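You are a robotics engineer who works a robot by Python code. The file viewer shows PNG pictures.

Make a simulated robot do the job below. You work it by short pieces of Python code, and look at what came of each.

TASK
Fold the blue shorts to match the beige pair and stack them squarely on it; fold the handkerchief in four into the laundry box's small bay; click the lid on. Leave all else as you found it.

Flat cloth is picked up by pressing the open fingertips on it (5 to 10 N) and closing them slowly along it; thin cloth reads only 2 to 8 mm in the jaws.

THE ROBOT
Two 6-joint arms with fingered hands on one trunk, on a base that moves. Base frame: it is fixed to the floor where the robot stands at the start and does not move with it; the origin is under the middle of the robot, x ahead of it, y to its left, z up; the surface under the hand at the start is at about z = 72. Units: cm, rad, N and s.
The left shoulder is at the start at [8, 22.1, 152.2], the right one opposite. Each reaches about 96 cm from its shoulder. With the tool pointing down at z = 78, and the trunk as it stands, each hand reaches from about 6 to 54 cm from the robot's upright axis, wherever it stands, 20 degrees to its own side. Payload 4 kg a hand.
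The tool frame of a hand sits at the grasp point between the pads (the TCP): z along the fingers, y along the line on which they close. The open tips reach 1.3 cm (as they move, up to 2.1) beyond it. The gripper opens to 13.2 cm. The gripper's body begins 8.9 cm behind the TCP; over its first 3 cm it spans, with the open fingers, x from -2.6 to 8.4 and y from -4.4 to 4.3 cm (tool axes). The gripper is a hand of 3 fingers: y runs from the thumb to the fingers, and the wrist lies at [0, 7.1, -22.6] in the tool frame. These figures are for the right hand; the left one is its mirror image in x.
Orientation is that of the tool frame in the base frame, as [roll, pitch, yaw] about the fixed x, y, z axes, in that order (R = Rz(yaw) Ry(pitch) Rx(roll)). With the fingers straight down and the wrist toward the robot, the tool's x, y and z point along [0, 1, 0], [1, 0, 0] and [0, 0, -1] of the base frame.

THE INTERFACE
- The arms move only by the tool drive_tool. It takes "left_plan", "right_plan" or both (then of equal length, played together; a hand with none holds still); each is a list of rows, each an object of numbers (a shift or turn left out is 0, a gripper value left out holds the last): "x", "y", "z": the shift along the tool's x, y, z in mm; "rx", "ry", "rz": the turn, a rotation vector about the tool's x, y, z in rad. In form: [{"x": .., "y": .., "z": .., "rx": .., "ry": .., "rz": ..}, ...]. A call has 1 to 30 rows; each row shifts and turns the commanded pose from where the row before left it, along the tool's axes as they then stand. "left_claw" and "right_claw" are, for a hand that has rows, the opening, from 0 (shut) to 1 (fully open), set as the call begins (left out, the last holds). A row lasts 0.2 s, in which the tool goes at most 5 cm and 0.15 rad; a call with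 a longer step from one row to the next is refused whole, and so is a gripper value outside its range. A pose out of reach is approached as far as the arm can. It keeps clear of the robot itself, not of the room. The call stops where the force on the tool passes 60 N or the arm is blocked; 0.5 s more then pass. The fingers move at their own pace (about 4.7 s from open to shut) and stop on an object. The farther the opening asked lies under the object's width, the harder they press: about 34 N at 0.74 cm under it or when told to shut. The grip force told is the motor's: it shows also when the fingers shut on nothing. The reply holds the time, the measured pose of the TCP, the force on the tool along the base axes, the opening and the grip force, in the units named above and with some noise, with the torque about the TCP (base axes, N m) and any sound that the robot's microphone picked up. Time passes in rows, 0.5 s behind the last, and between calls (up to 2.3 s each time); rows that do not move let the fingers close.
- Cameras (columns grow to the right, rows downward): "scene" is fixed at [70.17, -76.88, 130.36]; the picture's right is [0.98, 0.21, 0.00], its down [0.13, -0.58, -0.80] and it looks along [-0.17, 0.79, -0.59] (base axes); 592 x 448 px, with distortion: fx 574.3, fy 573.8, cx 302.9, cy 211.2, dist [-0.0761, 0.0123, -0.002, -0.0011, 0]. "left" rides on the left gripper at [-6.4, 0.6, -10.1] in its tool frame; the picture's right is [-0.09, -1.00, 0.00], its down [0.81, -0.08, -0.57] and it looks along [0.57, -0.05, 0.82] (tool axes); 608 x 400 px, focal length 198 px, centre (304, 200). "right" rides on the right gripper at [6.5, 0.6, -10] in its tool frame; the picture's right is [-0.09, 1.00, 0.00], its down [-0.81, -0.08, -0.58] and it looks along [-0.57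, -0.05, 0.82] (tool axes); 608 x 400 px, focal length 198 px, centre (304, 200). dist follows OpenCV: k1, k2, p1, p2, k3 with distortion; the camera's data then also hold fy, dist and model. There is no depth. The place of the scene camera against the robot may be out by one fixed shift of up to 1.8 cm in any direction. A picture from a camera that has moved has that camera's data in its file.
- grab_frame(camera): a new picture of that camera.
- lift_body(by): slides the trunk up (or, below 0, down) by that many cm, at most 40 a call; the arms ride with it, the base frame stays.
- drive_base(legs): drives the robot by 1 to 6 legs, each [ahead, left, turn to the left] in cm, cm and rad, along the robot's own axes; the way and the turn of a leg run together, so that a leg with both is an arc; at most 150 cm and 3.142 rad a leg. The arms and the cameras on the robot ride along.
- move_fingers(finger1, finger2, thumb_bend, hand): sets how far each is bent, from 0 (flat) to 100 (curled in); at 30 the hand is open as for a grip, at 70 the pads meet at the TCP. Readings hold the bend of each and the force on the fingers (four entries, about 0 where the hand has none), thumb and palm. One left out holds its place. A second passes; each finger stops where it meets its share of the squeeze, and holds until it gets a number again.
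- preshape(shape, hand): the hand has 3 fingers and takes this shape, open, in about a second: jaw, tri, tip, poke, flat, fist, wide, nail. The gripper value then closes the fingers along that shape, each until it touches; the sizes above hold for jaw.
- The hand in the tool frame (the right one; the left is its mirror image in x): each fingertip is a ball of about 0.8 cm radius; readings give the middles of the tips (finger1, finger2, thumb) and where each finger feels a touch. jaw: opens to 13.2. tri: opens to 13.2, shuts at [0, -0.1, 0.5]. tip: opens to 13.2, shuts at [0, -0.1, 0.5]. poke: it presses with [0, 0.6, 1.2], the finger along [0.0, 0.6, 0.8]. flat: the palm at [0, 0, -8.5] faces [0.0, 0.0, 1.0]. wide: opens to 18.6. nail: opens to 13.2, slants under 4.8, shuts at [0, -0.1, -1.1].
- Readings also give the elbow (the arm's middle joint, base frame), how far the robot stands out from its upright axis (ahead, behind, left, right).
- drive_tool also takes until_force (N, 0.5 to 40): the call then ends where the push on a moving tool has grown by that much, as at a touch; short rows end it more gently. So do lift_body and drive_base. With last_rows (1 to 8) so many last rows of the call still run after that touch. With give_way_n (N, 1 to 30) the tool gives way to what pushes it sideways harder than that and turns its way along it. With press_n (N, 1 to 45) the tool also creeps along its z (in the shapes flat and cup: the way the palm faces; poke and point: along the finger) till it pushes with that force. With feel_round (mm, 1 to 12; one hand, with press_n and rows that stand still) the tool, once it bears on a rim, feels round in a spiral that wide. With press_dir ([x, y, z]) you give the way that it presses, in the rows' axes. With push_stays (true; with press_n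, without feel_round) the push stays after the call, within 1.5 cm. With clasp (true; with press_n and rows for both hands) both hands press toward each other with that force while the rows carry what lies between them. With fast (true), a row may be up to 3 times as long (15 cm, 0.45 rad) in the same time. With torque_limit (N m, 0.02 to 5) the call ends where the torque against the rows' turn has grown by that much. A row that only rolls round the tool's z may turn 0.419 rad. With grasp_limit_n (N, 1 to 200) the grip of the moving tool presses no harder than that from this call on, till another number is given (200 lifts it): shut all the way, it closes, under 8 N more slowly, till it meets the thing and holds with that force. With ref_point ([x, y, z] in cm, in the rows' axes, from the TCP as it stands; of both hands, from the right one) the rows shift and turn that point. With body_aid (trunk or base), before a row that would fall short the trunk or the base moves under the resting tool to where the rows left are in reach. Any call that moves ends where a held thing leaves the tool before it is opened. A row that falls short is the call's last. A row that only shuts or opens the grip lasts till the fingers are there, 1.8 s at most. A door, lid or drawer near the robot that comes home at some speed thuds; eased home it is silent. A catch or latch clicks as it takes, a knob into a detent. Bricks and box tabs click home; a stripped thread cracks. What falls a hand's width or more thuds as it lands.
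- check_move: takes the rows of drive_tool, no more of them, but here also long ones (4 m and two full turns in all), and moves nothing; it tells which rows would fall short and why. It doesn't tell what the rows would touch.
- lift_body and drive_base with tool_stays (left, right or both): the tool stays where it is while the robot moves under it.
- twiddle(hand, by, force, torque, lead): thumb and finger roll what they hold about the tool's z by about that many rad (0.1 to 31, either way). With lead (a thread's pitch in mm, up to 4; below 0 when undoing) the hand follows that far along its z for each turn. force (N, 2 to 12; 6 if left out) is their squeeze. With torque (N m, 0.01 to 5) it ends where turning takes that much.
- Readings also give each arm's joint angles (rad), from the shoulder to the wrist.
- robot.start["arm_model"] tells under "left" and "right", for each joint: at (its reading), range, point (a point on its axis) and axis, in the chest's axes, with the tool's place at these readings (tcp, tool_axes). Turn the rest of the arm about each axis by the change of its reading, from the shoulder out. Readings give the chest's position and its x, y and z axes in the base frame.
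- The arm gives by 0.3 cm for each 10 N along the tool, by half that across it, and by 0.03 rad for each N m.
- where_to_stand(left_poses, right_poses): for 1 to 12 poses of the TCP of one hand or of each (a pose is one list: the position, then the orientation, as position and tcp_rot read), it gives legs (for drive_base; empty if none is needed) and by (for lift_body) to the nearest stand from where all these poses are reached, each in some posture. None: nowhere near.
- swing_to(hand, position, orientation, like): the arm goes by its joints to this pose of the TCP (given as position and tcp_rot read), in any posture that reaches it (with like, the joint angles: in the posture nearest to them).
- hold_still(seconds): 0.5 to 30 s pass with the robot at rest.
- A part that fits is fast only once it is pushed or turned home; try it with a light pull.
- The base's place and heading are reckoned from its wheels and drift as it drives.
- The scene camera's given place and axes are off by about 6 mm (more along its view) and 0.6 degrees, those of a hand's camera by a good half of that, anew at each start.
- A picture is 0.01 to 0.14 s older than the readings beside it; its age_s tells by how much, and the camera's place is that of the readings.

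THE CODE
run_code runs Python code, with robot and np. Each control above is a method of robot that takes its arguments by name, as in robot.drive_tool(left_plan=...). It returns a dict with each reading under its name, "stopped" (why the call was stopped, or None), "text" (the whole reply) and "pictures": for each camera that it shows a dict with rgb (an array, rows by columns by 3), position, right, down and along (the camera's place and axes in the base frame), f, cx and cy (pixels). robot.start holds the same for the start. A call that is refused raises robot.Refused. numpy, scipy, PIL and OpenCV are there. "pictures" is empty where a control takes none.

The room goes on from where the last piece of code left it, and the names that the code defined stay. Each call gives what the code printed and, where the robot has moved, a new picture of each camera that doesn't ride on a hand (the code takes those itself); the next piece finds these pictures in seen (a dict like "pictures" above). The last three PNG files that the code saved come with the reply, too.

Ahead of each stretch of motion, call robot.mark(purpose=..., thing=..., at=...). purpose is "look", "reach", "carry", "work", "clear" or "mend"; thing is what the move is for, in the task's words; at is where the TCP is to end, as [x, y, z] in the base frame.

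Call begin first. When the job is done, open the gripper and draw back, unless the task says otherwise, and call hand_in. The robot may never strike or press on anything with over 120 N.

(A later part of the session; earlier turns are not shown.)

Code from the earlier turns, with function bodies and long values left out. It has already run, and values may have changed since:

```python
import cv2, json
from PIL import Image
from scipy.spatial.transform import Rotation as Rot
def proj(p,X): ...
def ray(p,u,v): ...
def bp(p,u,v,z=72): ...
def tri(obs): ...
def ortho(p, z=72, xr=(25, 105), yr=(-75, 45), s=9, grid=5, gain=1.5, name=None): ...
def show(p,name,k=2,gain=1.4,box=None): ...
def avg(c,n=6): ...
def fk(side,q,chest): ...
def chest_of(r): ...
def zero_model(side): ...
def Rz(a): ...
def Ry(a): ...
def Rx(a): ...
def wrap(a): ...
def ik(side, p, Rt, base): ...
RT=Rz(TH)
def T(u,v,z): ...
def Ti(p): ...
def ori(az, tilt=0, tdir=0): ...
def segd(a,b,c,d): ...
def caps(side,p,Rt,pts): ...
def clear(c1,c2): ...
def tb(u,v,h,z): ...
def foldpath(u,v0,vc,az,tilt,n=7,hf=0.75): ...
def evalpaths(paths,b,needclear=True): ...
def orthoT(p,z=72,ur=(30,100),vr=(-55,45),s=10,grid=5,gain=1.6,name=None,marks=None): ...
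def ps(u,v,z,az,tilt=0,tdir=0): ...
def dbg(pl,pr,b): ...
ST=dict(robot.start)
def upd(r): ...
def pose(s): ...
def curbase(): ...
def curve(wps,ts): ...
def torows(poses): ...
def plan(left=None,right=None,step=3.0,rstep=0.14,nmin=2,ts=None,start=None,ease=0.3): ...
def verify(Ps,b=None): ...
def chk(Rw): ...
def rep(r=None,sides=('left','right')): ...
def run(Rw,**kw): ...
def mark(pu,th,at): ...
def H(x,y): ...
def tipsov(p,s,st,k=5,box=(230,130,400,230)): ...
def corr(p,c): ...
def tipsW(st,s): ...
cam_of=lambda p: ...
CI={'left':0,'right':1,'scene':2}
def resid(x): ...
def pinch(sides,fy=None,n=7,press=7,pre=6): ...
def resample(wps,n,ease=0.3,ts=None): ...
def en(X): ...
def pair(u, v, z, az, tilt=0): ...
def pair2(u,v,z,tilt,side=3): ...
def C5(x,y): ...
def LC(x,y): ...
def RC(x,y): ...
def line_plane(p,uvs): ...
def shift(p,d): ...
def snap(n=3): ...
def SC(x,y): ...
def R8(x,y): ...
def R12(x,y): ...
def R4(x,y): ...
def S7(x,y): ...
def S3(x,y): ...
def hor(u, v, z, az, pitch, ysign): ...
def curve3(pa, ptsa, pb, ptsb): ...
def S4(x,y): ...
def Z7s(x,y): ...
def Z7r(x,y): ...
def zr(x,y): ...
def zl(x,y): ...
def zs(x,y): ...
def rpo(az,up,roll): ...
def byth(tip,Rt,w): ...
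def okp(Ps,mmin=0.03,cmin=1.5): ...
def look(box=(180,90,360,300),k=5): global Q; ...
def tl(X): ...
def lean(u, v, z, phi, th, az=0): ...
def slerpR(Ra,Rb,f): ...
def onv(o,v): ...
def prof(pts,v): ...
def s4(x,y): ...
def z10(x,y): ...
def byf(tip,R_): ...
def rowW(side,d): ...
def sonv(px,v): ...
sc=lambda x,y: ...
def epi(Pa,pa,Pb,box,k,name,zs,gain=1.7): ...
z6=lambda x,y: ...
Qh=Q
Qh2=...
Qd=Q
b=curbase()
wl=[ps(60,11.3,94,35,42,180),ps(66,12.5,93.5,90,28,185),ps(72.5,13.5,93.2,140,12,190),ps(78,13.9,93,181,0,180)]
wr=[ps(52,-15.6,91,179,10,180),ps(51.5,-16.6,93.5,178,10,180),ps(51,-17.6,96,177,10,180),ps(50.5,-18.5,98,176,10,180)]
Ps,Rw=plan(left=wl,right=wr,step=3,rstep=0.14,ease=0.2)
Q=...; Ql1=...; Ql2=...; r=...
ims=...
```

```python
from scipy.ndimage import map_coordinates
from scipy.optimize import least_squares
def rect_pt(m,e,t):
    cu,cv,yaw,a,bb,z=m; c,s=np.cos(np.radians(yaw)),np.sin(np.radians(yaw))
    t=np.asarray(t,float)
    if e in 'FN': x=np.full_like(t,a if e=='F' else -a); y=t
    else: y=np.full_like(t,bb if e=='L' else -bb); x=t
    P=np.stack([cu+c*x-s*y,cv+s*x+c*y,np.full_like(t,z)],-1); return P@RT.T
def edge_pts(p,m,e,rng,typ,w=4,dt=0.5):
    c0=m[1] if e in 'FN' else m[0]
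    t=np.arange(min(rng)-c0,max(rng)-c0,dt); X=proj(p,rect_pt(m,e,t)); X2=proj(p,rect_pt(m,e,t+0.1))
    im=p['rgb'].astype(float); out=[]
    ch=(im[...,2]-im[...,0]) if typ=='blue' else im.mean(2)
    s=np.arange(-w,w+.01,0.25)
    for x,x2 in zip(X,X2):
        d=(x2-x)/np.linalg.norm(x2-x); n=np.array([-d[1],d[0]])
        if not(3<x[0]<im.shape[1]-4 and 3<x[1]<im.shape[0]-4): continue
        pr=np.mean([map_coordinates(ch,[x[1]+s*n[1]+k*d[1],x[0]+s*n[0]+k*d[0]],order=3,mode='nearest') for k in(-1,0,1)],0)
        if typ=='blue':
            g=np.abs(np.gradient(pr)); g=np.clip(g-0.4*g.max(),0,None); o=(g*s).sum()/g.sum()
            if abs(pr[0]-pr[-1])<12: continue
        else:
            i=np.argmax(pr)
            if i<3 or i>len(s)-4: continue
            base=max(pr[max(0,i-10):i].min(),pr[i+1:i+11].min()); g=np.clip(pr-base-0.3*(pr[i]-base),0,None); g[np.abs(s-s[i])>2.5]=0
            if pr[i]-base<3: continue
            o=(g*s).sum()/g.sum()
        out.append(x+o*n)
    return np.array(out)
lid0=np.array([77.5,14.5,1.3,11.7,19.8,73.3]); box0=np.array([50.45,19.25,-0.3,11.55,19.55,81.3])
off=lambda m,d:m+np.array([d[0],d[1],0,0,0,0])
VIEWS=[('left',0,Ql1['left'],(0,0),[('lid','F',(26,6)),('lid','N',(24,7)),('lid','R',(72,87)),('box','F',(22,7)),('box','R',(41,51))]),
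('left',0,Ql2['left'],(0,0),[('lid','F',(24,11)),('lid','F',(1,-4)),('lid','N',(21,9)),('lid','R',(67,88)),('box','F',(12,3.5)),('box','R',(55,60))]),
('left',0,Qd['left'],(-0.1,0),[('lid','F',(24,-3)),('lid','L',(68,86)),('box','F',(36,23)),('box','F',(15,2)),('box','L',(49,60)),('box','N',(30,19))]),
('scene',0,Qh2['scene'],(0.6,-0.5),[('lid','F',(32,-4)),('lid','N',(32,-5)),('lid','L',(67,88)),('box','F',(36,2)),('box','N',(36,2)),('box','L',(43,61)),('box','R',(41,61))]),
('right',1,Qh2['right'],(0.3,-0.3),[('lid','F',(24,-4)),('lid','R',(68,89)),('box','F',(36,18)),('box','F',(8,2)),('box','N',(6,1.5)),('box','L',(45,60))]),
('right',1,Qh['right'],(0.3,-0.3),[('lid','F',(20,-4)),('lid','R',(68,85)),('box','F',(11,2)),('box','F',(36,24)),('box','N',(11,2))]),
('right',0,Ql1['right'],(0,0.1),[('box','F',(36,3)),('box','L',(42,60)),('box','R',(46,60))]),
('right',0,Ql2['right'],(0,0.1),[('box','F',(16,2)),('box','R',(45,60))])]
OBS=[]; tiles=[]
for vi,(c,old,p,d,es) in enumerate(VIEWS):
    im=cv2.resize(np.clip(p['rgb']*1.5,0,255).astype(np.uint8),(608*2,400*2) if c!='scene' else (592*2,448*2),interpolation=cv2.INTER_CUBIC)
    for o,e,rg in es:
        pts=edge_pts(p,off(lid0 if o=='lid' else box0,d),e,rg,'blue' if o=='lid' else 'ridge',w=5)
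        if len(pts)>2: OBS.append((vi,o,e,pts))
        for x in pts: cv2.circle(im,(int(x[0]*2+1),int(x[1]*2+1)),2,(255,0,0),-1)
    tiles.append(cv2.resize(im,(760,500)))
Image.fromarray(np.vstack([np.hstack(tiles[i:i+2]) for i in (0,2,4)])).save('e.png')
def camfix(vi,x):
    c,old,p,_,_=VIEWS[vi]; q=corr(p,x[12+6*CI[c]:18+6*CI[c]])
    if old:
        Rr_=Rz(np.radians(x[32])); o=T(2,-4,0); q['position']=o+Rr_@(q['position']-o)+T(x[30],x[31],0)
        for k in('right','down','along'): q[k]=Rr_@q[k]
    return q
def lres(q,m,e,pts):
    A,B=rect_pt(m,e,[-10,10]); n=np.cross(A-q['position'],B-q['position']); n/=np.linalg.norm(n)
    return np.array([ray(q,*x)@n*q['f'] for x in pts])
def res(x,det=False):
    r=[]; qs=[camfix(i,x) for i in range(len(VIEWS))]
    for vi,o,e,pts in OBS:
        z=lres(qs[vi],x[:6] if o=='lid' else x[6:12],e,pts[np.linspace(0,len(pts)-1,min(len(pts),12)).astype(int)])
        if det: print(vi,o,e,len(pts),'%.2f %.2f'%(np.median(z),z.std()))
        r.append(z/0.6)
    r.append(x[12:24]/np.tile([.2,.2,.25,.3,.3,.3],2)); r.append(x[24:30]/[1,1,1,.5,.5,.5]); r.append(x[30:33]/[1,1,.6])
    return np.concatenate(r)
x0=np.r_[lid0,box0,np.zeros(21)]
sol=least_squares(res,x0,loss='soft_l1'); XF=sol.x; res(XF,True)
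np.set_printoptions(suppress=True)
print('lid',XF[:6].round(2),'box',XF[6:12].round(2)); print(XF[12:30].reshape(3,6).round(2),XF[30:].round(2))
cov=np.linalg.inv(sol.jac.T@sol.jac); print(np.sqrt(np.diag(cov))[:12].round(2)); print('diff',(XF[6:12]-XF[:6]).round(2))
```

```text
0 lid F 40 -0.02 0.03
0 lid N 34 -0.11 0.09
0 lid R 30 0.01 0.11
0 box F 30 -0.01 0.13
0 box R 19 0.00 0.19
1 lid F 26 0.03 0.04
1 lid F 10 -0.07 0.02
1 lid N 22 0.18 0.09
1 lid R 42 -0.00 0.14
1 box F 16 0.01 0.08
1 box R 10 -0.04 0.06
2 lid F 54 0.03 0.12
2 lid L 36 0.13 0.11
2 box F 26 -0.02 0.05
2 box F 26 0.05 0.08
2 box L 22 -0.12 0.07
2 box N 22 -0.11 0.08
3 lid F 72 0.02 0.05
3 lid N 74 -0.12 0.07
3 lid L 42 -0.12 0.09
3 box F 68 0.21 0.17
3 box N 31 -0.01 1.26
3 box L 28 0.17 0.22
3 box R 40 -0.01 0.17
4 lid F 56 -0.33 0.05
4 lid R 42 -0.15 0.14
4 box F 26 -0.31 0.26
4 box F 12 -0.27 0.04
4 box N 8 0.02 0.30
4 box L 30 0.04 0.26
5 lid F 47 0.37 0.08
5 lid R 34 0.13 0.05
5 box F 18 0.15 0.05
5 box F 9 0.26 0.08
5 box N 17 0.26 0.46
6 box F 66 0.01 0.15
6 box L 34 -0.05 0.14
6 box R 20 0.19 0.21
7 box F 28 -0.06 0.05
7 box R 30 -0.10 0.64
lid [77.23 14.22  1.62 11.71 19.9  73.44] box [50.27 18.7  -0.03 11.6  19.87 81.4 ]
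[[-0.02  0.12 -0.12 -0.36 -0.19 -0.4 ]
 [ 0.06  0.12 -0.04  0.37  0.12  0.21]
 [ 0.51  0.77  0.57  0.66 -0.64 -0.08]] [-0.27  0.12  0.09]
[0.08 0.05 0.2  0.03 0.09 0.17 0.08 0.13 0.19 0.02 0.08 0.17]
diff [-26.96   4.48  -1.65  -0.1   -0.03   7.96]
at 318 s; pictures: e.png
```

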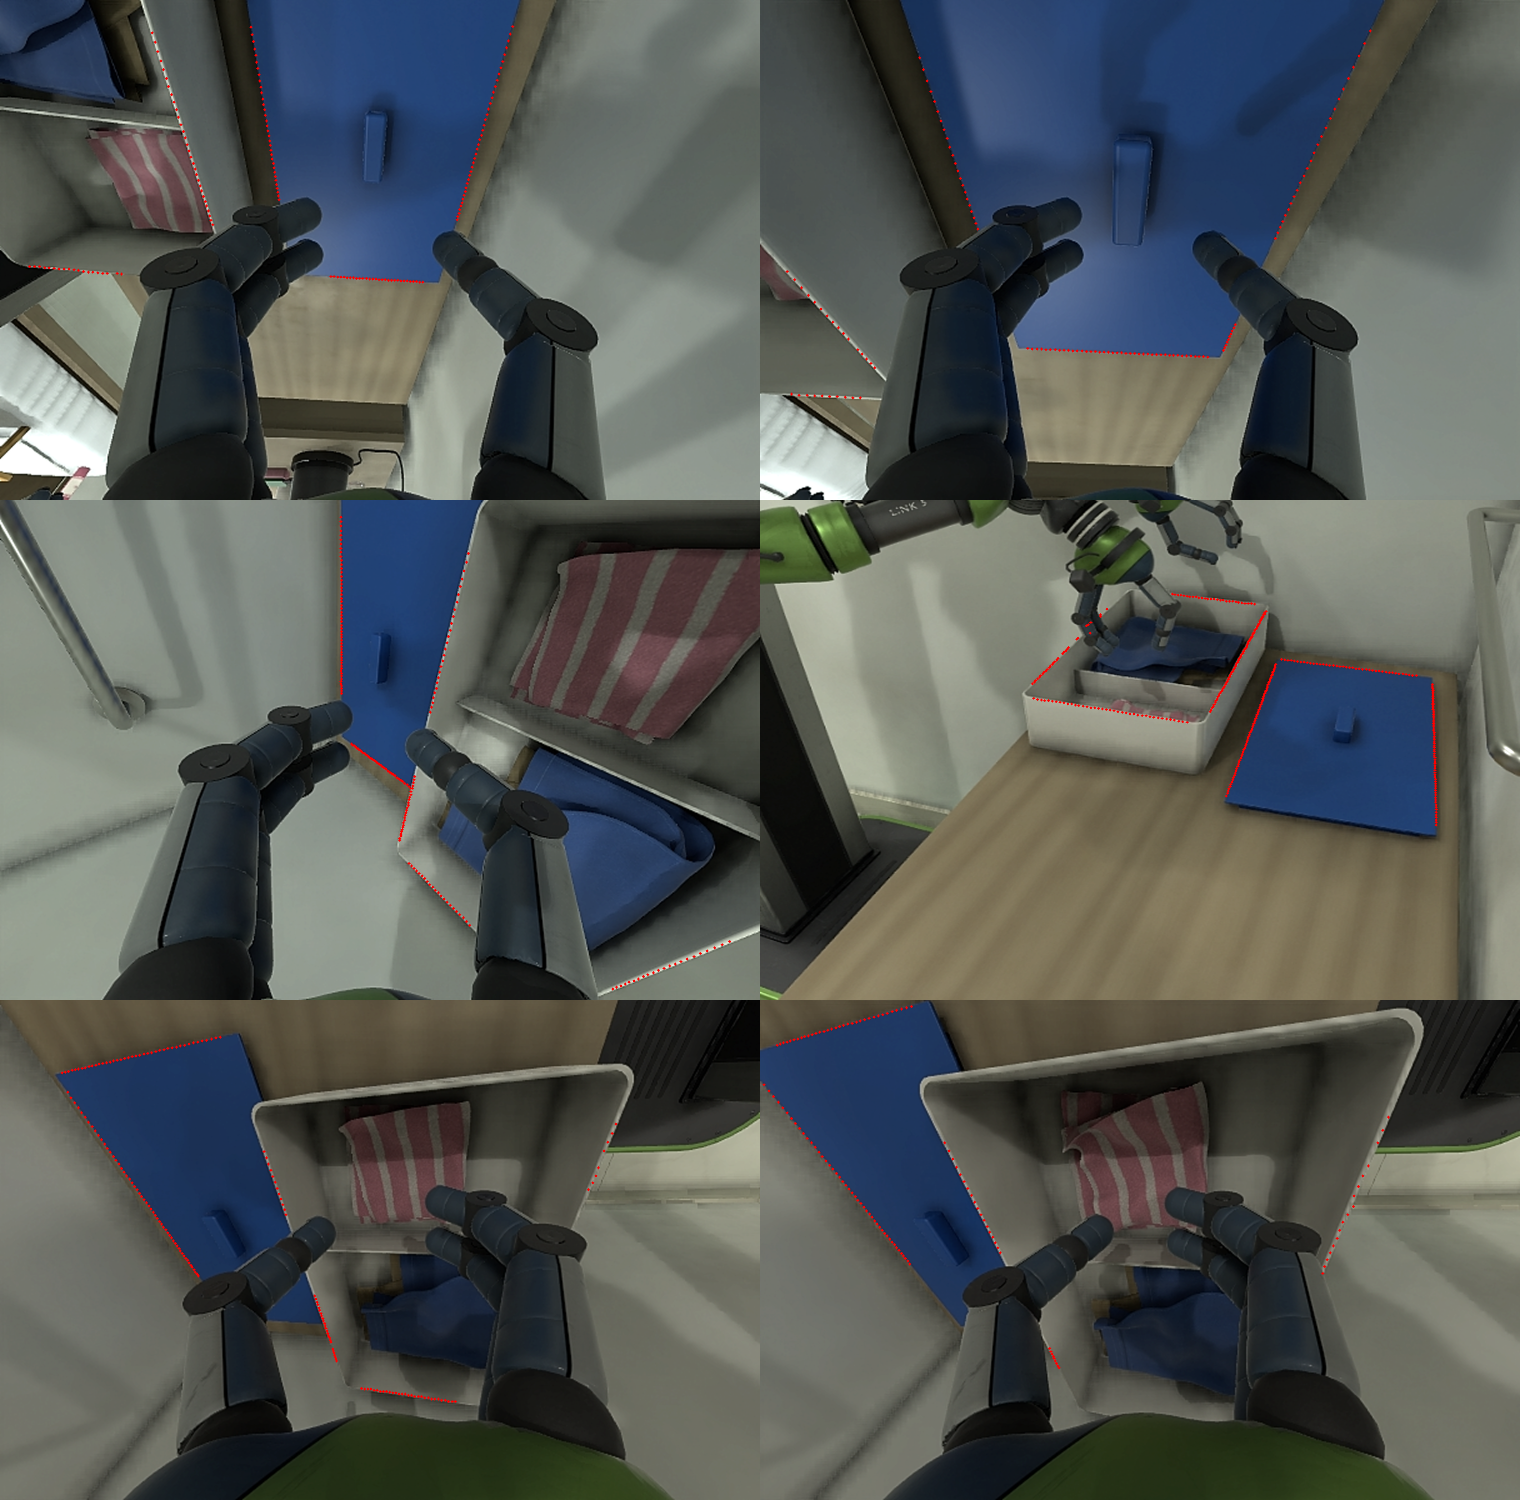

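```python
tgt=ps(77.25,14.22,75.1,181.6,0,180)
Ps,Rw=plan(left=[ps(77.35,14.17,77.6,181.5,0,180),tgt],step=1.3,ease=0.4); verify(Ps)
if okp(Ps):
    mark('reach','lid',tgt[0])
    r=run(Rw,left_claw=0.28); rep(r,('left',))
    if not r['stopped'] and abs(ST['left_ft_force'][2])<4:
        r=upd(robot.drive_tool(left_plan=[{}]*4,left_claw=0.0)); rep(r,('left',)); print(r['text'])
    Q=snap(6); Qg=Q
    show(Q['left'],'l.png',2,1.6); show(Q['scene'],'s.png',5,1.6,(350,100,550,310))
```

```text
rows 5 margin {'left': (0.16, 0, [0.27, 0.73, 0.0, 0.88, 0.19, -0.93, 2.84])} clear 10.5
t 320.0 stopped: None []
left [77.22 14.06 75.09] w 3.55 g 0.1 F [0.5, -0.1, 0.0] tips [[74.6, 15.2, 74.6], [74.6, 12.8, 74.5], [79.8, 14.1, 74.6]] q [0.283, 0.724, 0.0, 0.757, 0.213, -0.806, 2.81]
base [  2.5 -24.  130.3] -1.1
t 321.7 stopped: None []
left [77.21 14.1  75.08] w 1.8 g 33.7 F [0.9, -0.2, 0.2] tips [[75.6, 15.3, 74.6], [75.7, 12.9, 74.6], [78.9, 14.2, 74.8]] q [0.283, 0.728, 0.0, 0.752, 0.211, -0.806, 2.81]
base [  2.6 -24.  130.3] -1.1
time_s: 321.7
left_position: [78.22, 6.5, 75.08]
left_tcp_rot: [3.138, 0.0, -1.642]
left_ft_force: [0.9, -0.2, 0.2]
left_mean force: [0.85, -0.02, 0.06]
left_moment: [0.03, 0.25, 0.03]
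left_width: 1.8
left_grasp_force: 33.7
left_shape: jaw
left_bend: [66.0, 66.0, 64.0]
left_finger forces: [16.0, 16.6, 0.0, 0.0, 32.8, 0.1]
left_fingertips: [[-1.21, 1.56, 0.45], [1.19, 1.53, 0.44], [-0.02, -1.71, 0.28]]
left_touch: [[-1.19, 1.05, 0.56], [1.04, 1.06, 0.5], [-0.02, -1.24, 0.34]]
left_joint angles: [0.283, 0.728, 0.0, 0.752, 0.211, -0.806, 2.81]
left_elbow: [37.7, 1.3, 104.8]
right_position: [48.44, -23.47, 84.99]
right_tcp_rot: [-2.971, 0.015, -1.734]
right_ft_force: [1.4, 0.9, 0.3]
right_mean force: [1.45, 0.91, 0.38]
right_moment: [-0.14, 0.25, -0.07]
right_width: 4.7
right_grasp_force: 0.0
right_shape: jaw
right_bend: [56.0, 56.0, 56.0]
right_finger forces: [0.0, 0.0, 0.1, 0.0, 0.0, 0.0]
right_fingertips: [[1.13, 3.12, 0.48], [-1.26, 3.11, 0.55], [0.02, -3.24, 0.33]]
right_joint angles: [-0.777, 0.133, 0.0, 1.92, -0.599, -1.401, -2.41]
right_elbow: [12.1, -41.8, 93.6]
left joints allow a turn about the tool's z of: [0.698, 0.0]
trunk travel left (down, up): [-55.5, 28.5]
robot x, y, heading: [-0.21, -24.14, -0.12]
stands out: [81.0, 29.0, 49.0, 32.0]
chest position: [0.2, -24.17, 130.28]
chest axes: [[0.9932, -0.116, -0.0029], [0.116, 0.9932, -0.0012], [0.003, 0.0008, 1.0]]
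at 322 s; pictures: scene, l.png, s.png
```

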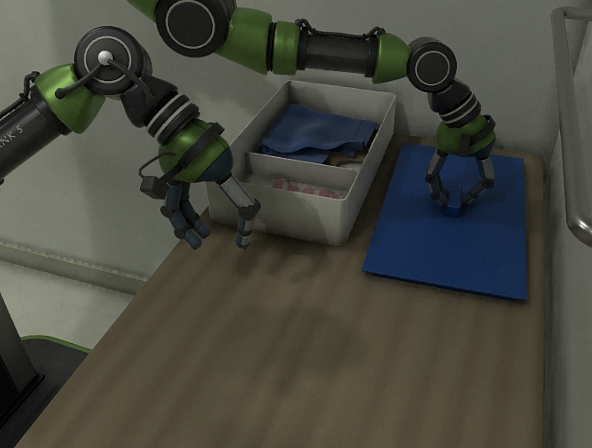

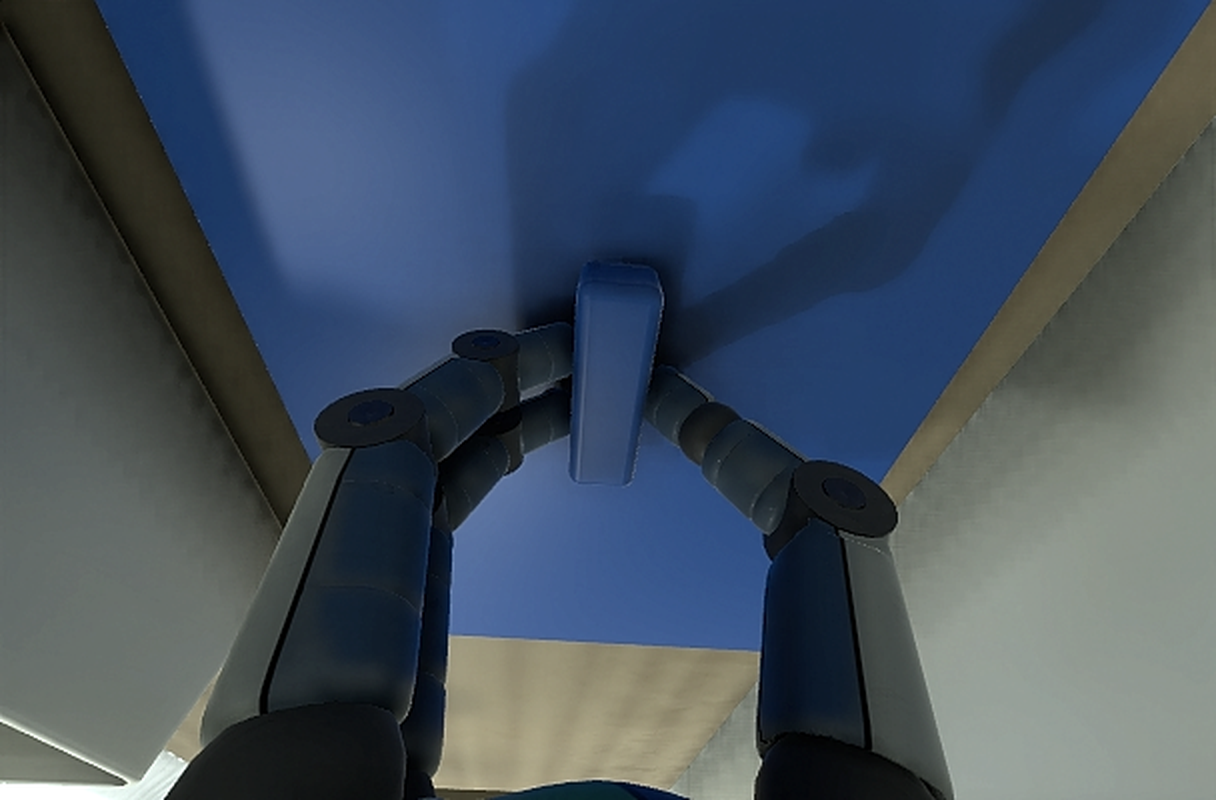

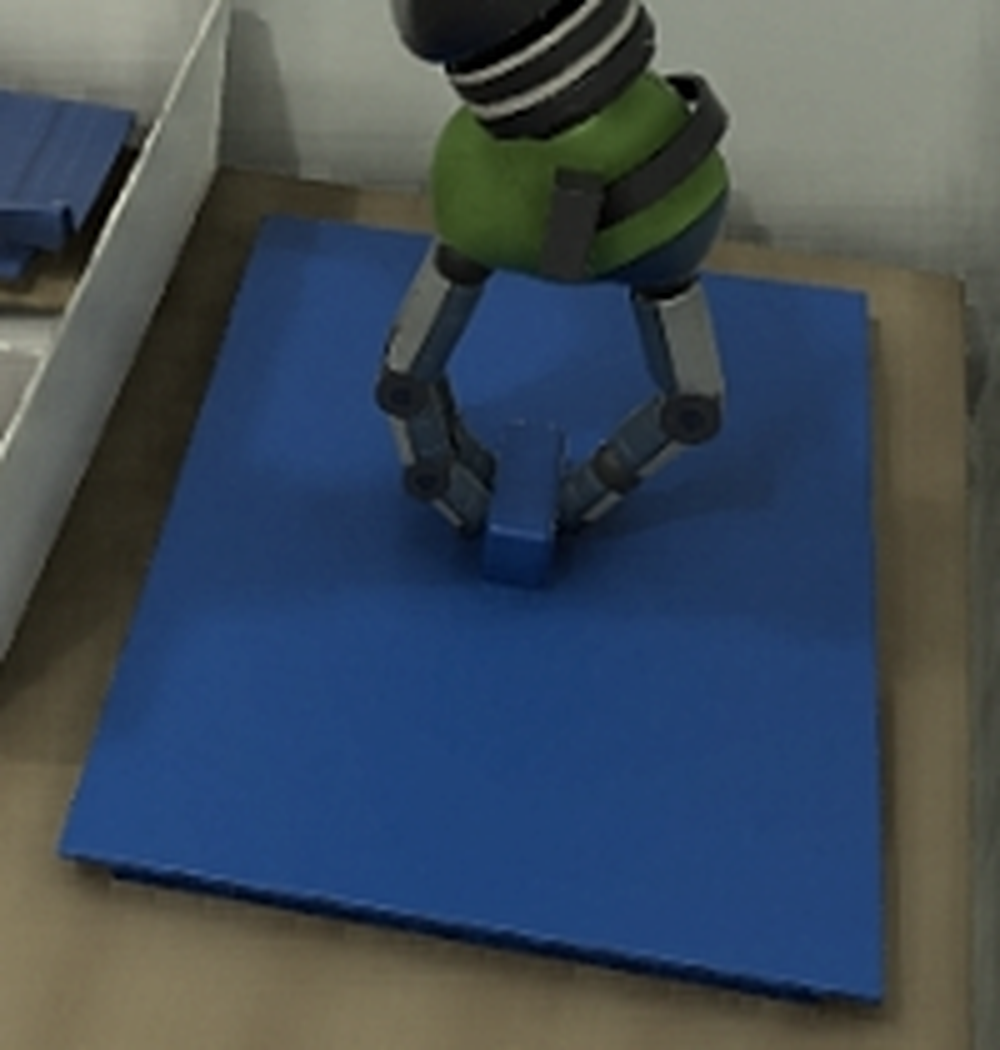

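```python
Gp=pose('left'); print(Ti(Gp[0]))
wl=[ps(77.2,14.2,79,181.6,0,180),ps(76.6,14.4,83.6,181.4,0,180),ps(73,15.1,86.6,181.1,0,180),ps(64,16.7,87.3,180.6,0,180),ps(54,18.2,86.9,180.1,0,180),ps(50.25,18.58,85.5,179.95,0,180)]
Ps,Rw=plan(left=wl,step=2.2,ease=0.7); verify(Ps)
for p in Ps['left']: print(np.round(Ti(p[0]),1),end=' ')
c=robot.check_move(left_plan=Rw['left'][:30])['text']; print(c)
if okp(Ps) and 'every row' in c:
    mark('carry','lid',wl[-1][0])
    r=run(Rw); rep(r,('left',))
    Q=snap(8); Qp=Q
    show(Q['left'],'l.png',2,1.6); show(Q['scene'],'s.png',5,1.6,(190,50,420,260)); show(Q['right'],'r.png',5,1.6,(200,200,420,360))
```

```text
[77.212 14.102 75.08 ]
rows 25 margin {'left': (0.14, 9, [0.3, 0.64, 0.0, 1.2, 0.18, -1.17, 2.87])} clear 10.7
[77.2 14.1 75.1] [77.2 14.1 75.6] [77.2 14.1 76.4] [77.2 14.1 77.3] [77.2 14.2 78.4] [77.2 14.2 79.7] [77.  14.3 81.3] [76.8 14.3 82.9] [76.2 14.5 84.3] [74.8 14.8 85.7] [73.  15.1 86.6] [71.3 15.4 86.9] [69.3 15.8 87.1] [67.2 16.2 87.2] [65.1 16.5 87.3] [63.1 16.8 87.3] [61.2 17.2 87.3] [59.3 17.5 87.2] [57.6 17.7 87.1] [56.  17.9 87. ] [54.6 18.1 86.9] [53.4 18.3 86.8] [52.3 18.4 86.5] [51.4 18.5 86.1] [50.7 18.5 85.7] [50.3 18.6 85.5] every row is in reach
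left fingertips at the last pose, as now bent (base frame): [[50.4, 14.9, 84.9], [50.2, 12.5, 84.9], [53.6, 13.4, 85.1]]
t 327.1 stopped: None []
left [50.26 18.47 85.47] w 1.82 g 33.6 F [0.9, -0.8, -2.6] tips [[48.7, 19.7, 85.0], [48.7, 17.3, 85.0], [51.9, 18.5, 85.2]] q [0.586, 0.096, 0.0, 2.032, 0.356, -1.515, 2.667]
base [  2.4 -24.  130.3] -1.1
at 327 s; pictures: scene, l.png, s.png, r.png
```

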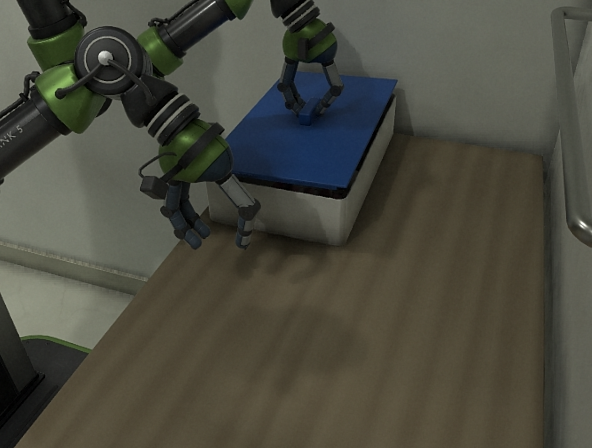

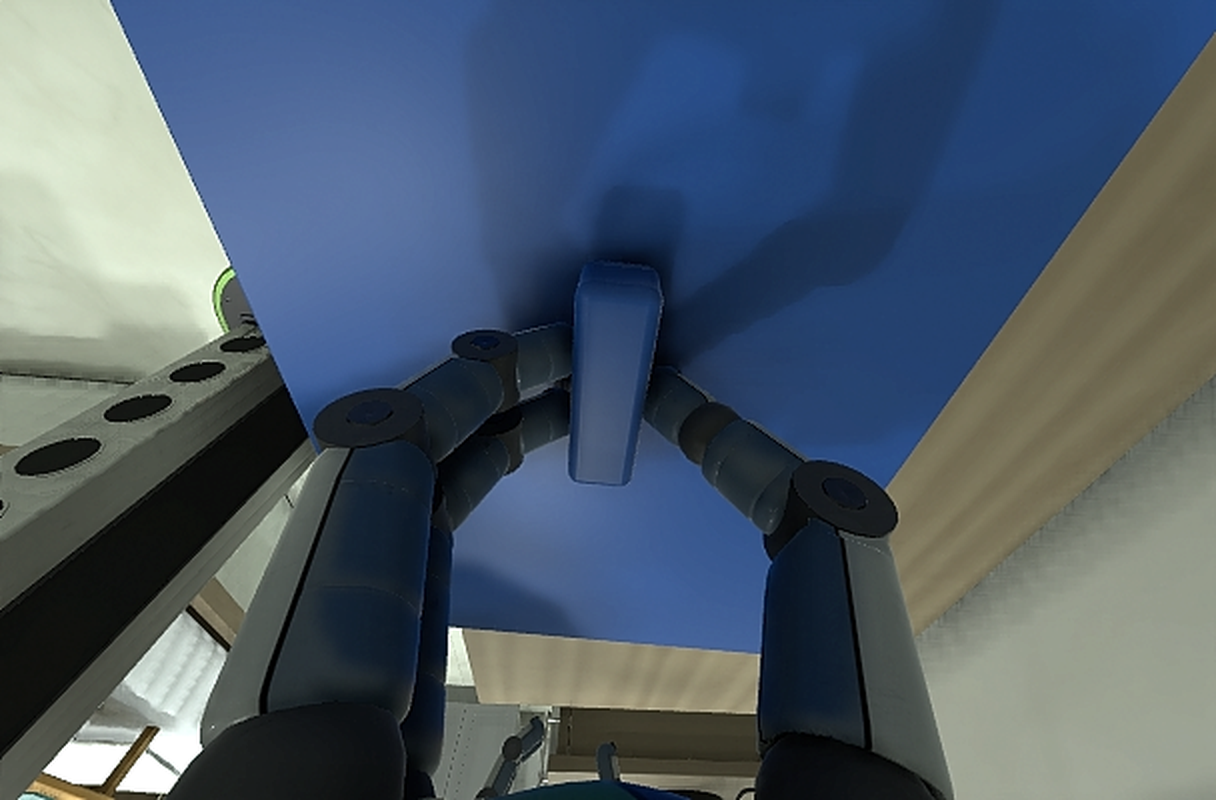

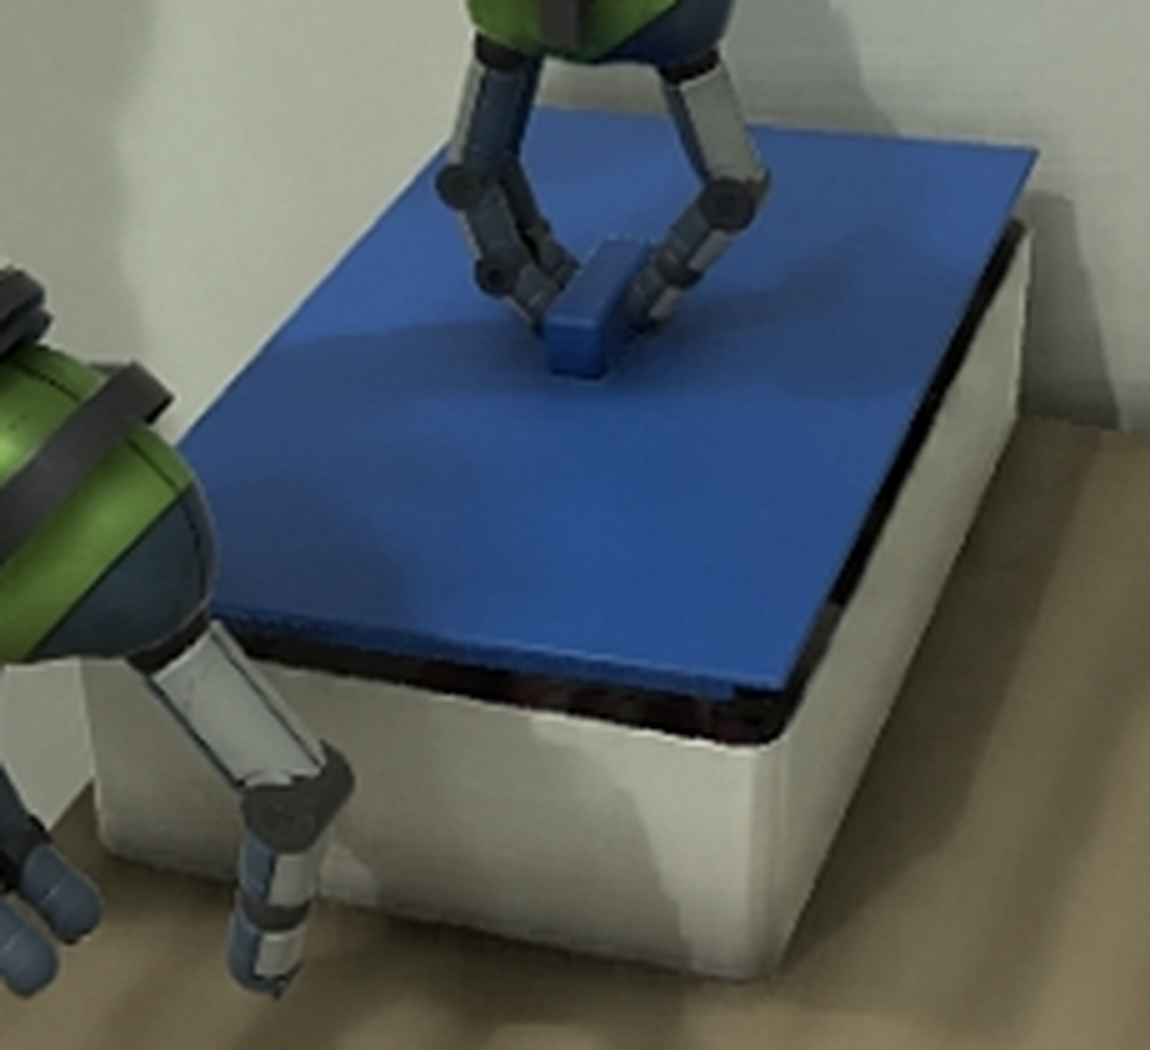

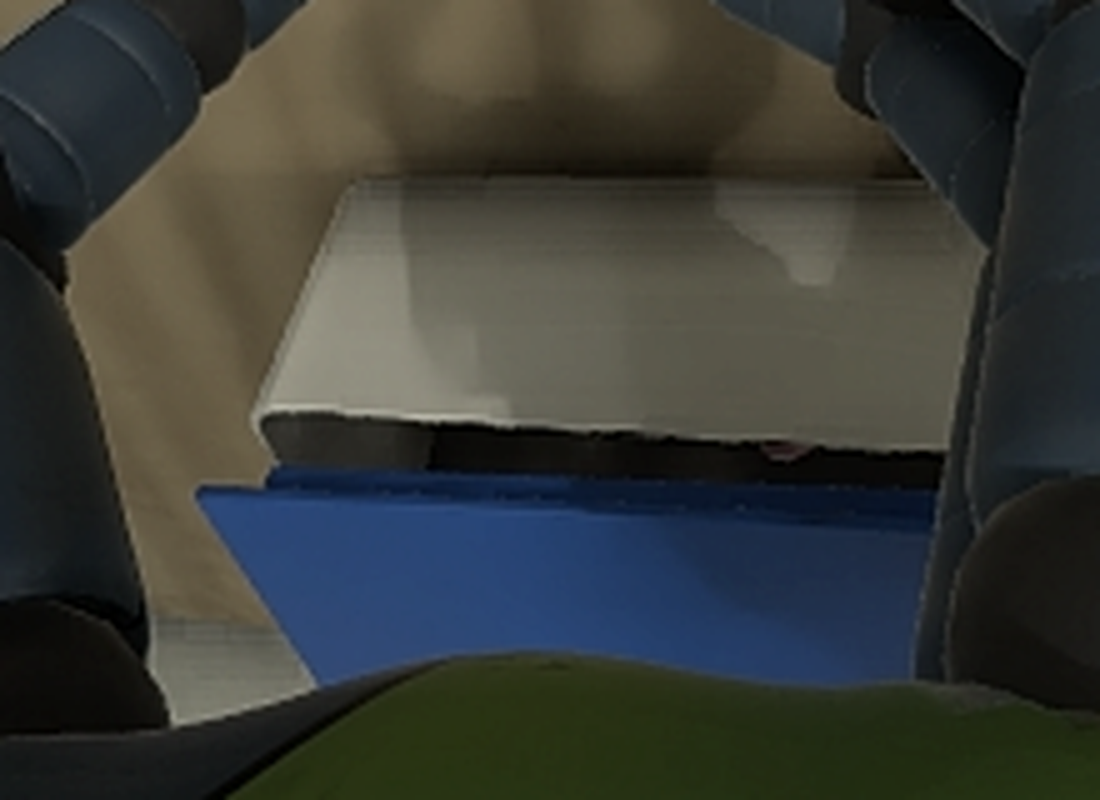

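```python
def cfx(c,p): return corr(p,XF[12+6*CI[c]:18+6*CI[c]])
def lid_pt(m,e,t,dz=0):
    a,bb=XF[3],XF[4]; t=np.asarray(t,float)
    if e in 'FN': x=np.full_like(t,a if e=='F' else -a); y=t
    else: y=np.full_like(t,bb if e=='L' else -bb); x=t
    Rm=Rot.from_euler('xyz',m[3:6],degrees=True).as_matrix()
    return (np.stack([x,y,np.full_like(t,dz)],-1)@Rm.T+m[:3])@RT.T
def lid_edges(p,m,e,rng,w=6,dz=0):
    t=np.arange(rng[0],rng[1],0.5); X=proj(p,lid_pt(m,e,t,dz)); X2=proj(p,lid_pt(m,e,t+.1,dz))
    im=p['rgb'].astype(float); ch=im[...,2]-im[...,0]; s=np.arange(-w,w+.01,.25); out=[]
    for x,x2 in zip(X,X2):
        if not(3<x[0]<im.shape[1]-4 and 3<x[1]<im.shape[0]-4): continue
        d=(x2-x)/np.linalg.norm(x2-x); n=np.array([-d[1],d[0]])
        pr=np.mean([map_coordinates(ch,[x[1]+s*n[1]+k*d[1],x[0]+s*n[0]+k*d[0]],order=3,mode='nearest') for k in(-1,0,1)],0)
        if abs(pr[0]-pr[-1])<25: continue
        g=np.abs(np.gradient(pr)); g=np.clip(g-0.4*g.max(),0,None); out.append(x+(g*s).sum()/g.sum()*n)
    return np.array(out)
def fitlid(Qx,m0,spec,name='e.png'):
    cams={c:cfx(c,Qx[c]) for c in Qx}; m=np.array(m0,float)
    for it in range(2):
        ob=[(c,e,lid_edges(cams[c],m,e,rg,w=6 if it==0 else 4)) for c,e,rg in spec]; ob=[o for o in ob if len(o[2])>2]
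        def rs(m,det=False):
            r=[]
            for c,e,pts in ob:
                q=cams[c]; A,B=lid_pt(m,e,[-10,10]); n=np.cross(A-q['position'],B-q['position']); n/=np.linalg.norm(n)
                z=np.array([ray(q,*x)@n*q['f'] for x in pts[np.linspace(0,len(pts)-1,min(len(pts),12)).astype(int)]]); r.append(z/0.4)
                if det: print(c,e,len(pts),'%.2f %.2f'%(np.median(z),z.std()))
            return np.concatenate(r)
        s_=least_squares(rs,m,loss='soft_l1'); m=s_.x
    rs(m,True); print('lid pose',m.round(2),'sd',np.sqrt(np.diag(np.linalg.inv(s_.jac.T@s_.jac))).round(2))
    tl=[]
    for c in cams:
        im=np.clip(cams[c]['rgb']*1.5,0,255).astype(np.uint8).copy()
        for cc,e,pts in ob:
            if cc==c:
                for x in pts: cv2.circle(im,(int(round(x[0])),int(round(x[1]))),1,(255,0,0),-1)
        tl.append(cv2.resize(im,(608,420)))
    Image.fromarray(np.hstack(tl)).save(name); return m
SPEC=[('left','F',(-6,8)),('left','N',(-4,8)),('left','R',(-6,8)),('scene','N',(-8,14)),('scene','L',(-1,11)),('right','F',(-19.3,-8))]
mL=fitlid(Qp,[50.27,18.6,83.8,0,0,0],SPEC)
print('box',XF[6:12].round(2))
mg=fitlid({'left':Qg['left'],'scene':Qg['scene']},[77.23,14.22,73.44,0,0,1.6],[('left','F',(-6,8)),('left','N',(-4,8)),('left','R',(-6,8)),('scene','N',(-19,19)),('scene','F',(-19,19)),('scene','L',(-11,-5)),('scene','L',(7,11))],'e2.png')
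```

```text
left F 25 -0.10 0.14
left N 24 -0.00 0.07
left R 28 0.06 0.09
scene N 43 0.12 0.15
scene L 21 -0.09 0.05
right F 23 0.04 0.08
lid pose [50.29 18.63 83.88  0.44 -2.35  0.19] sd [0.04 0.1  0.01 0.1  0.2  0.11]
box [50.27 18.7  -0.03 11.6  19.87 81.4 ]
left F 25 -0.00 0.04
left N 24 0.16 0.13
left R 28 0.08 0.21
scene N 76 -0.17 0.07
scene F 76 -0.04 0.08
scene L 12 -0.11 0.07
scene L 8 0.06 0.03
lid pose [77.16 14.19 73.49  0.09 -0.63  1.62] sd [0.02 0.1  0.01 0.13 0.09 0.06]
at 327 s; pictures: e.png, e2.png
```

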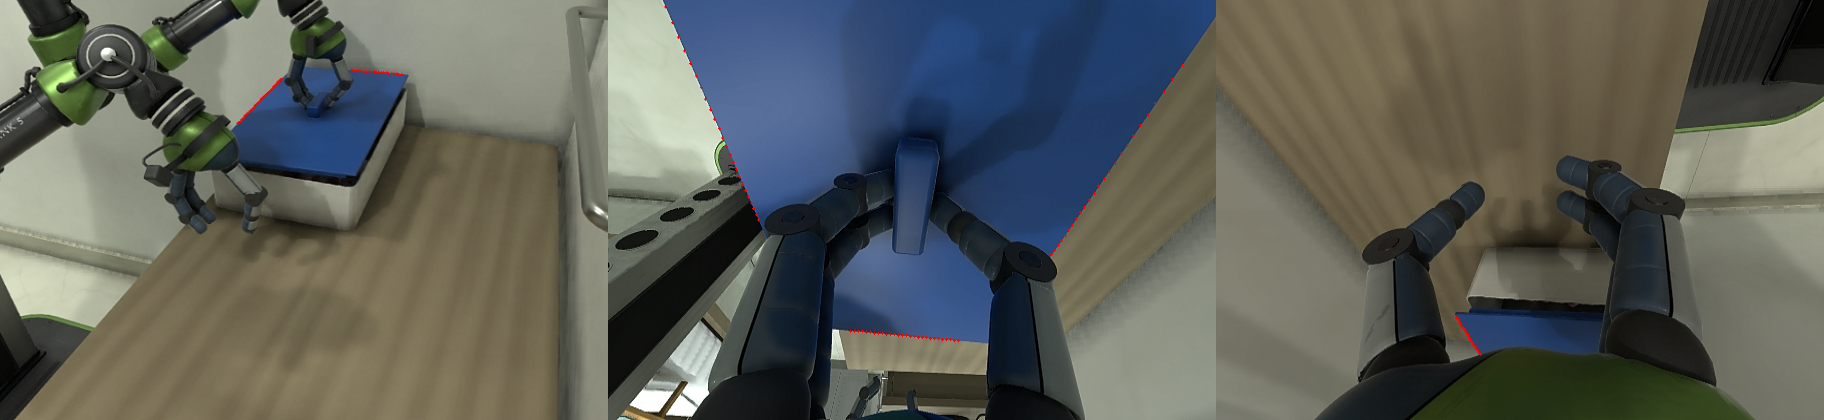

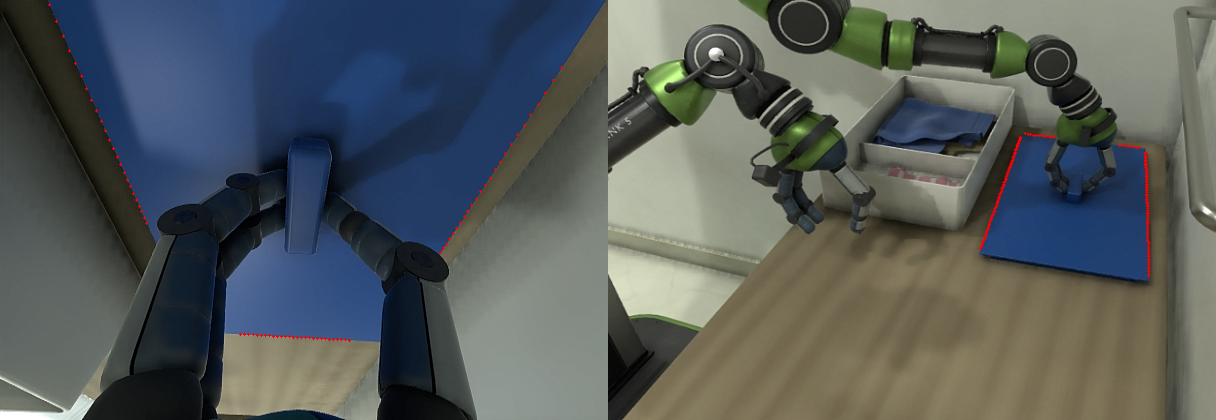

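```python
pL=RT@mL[:3]; RLd=RT@Rot.from_euler('xyz',mL[3:6],degrees=True).as_matrix()
p0,Rp0=pose('left')
def tcp_for(z):
    RD=RT@Rz(np.radians(XF[8])); pD=T(XF[6],XF[7],z); D=RD@RLd.T
    return (D@(p0-pL)+pD, D@Rp0)
tgt=tcp_for(83.2)
Ps,Rw=plan(left=[tgt],step=0.3,rstep=0.015,nmin=3,ease=0.2); verify(Ps)
dn=tgt[1].T@np.array([0,0,-1.])
rows=Rw['left']+[dict(x=dn[0]*2,y=dn[1]*2,z=dn[2]*2)]*9
mark('carry','lid',tcp_for(81.8)[0])
r=upd(robot.drive_tool(left_plan=rows,until_force=6)); rep(r,('left',)); print(r['text'][:420])
Q=snap(8)
show(Q['scene'],'s.png',5,1.6,(190,50,420,260)); show(Q['right'],'r.png',5,1.6,(200,200,420,360))
mL2=fitlid(Q,[50.27,18.7,mL[2]+pose('left')[0][2]-p0[2],0,0,0],SPEC)
```

```text
rows 3 margin {'left': (0.33, 3, [0.57, 0.12, 0.0, 1.98, 0.34, -1.53, 2.67])} clear 18.5
t 330.1 stopped: stopped in row 12 (left hand): the force on the tool changed by as much as was asked; the commanded pose now lies on the row's line, as far along as the tool got []
left [50.3  18.65 83.55] w 1.82 g 34.0 F [1.2, -1.3, -1.4] tips [[48.7, 19.9, 83.2], [48.8, 17.5, 83.2], [52.0, 18.6, 83.2]] q [0.581, 0.101, 0.0, 1.972, 0.34, -1.499, 2.66]
base [  2.4 -24.  130.3] -1.1
time_s: 330.1
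left_position: [51.88, 13.65, 83.55]
left_tcp_rot: [3.101, -0.011, -1.668]
left_ft_force: [1.2, -1.3, -1.4]
left_moment: [0.14, 0.12, 0.03]
left_width: 1.82
left_grasp_force: 34.0
left_shape: jaw
left_bend: [66.0, 66.0, 64.0]
left_finger forces: [16.4, 16.6, 0.0, 0.0, 33.7, 0.1]
left_fingertips: [[-1.21, 1.56, 0.45], [1.19, 1.53, 0.44], [0.0, -1.69, 0.24]]
left_touch: [[-1.25, 1.01, 0.51], [1.07, 1.06, 
left F 25 -0.07 0.05
left N 24 -0.03 0.05
left R 28 0.06 0.05
scene N 44 0.17 0.04
scene L 21 -0.10 0.08
right F 23 -0.01 0.03
lid pose [50.31 18.71 81.98  0.1  -0.01  0.12] sd [0.04 0.1  0.01 0.11 0.2  0.11]
at 330 s; pictures: scene, s.png, r.png, e.png
```

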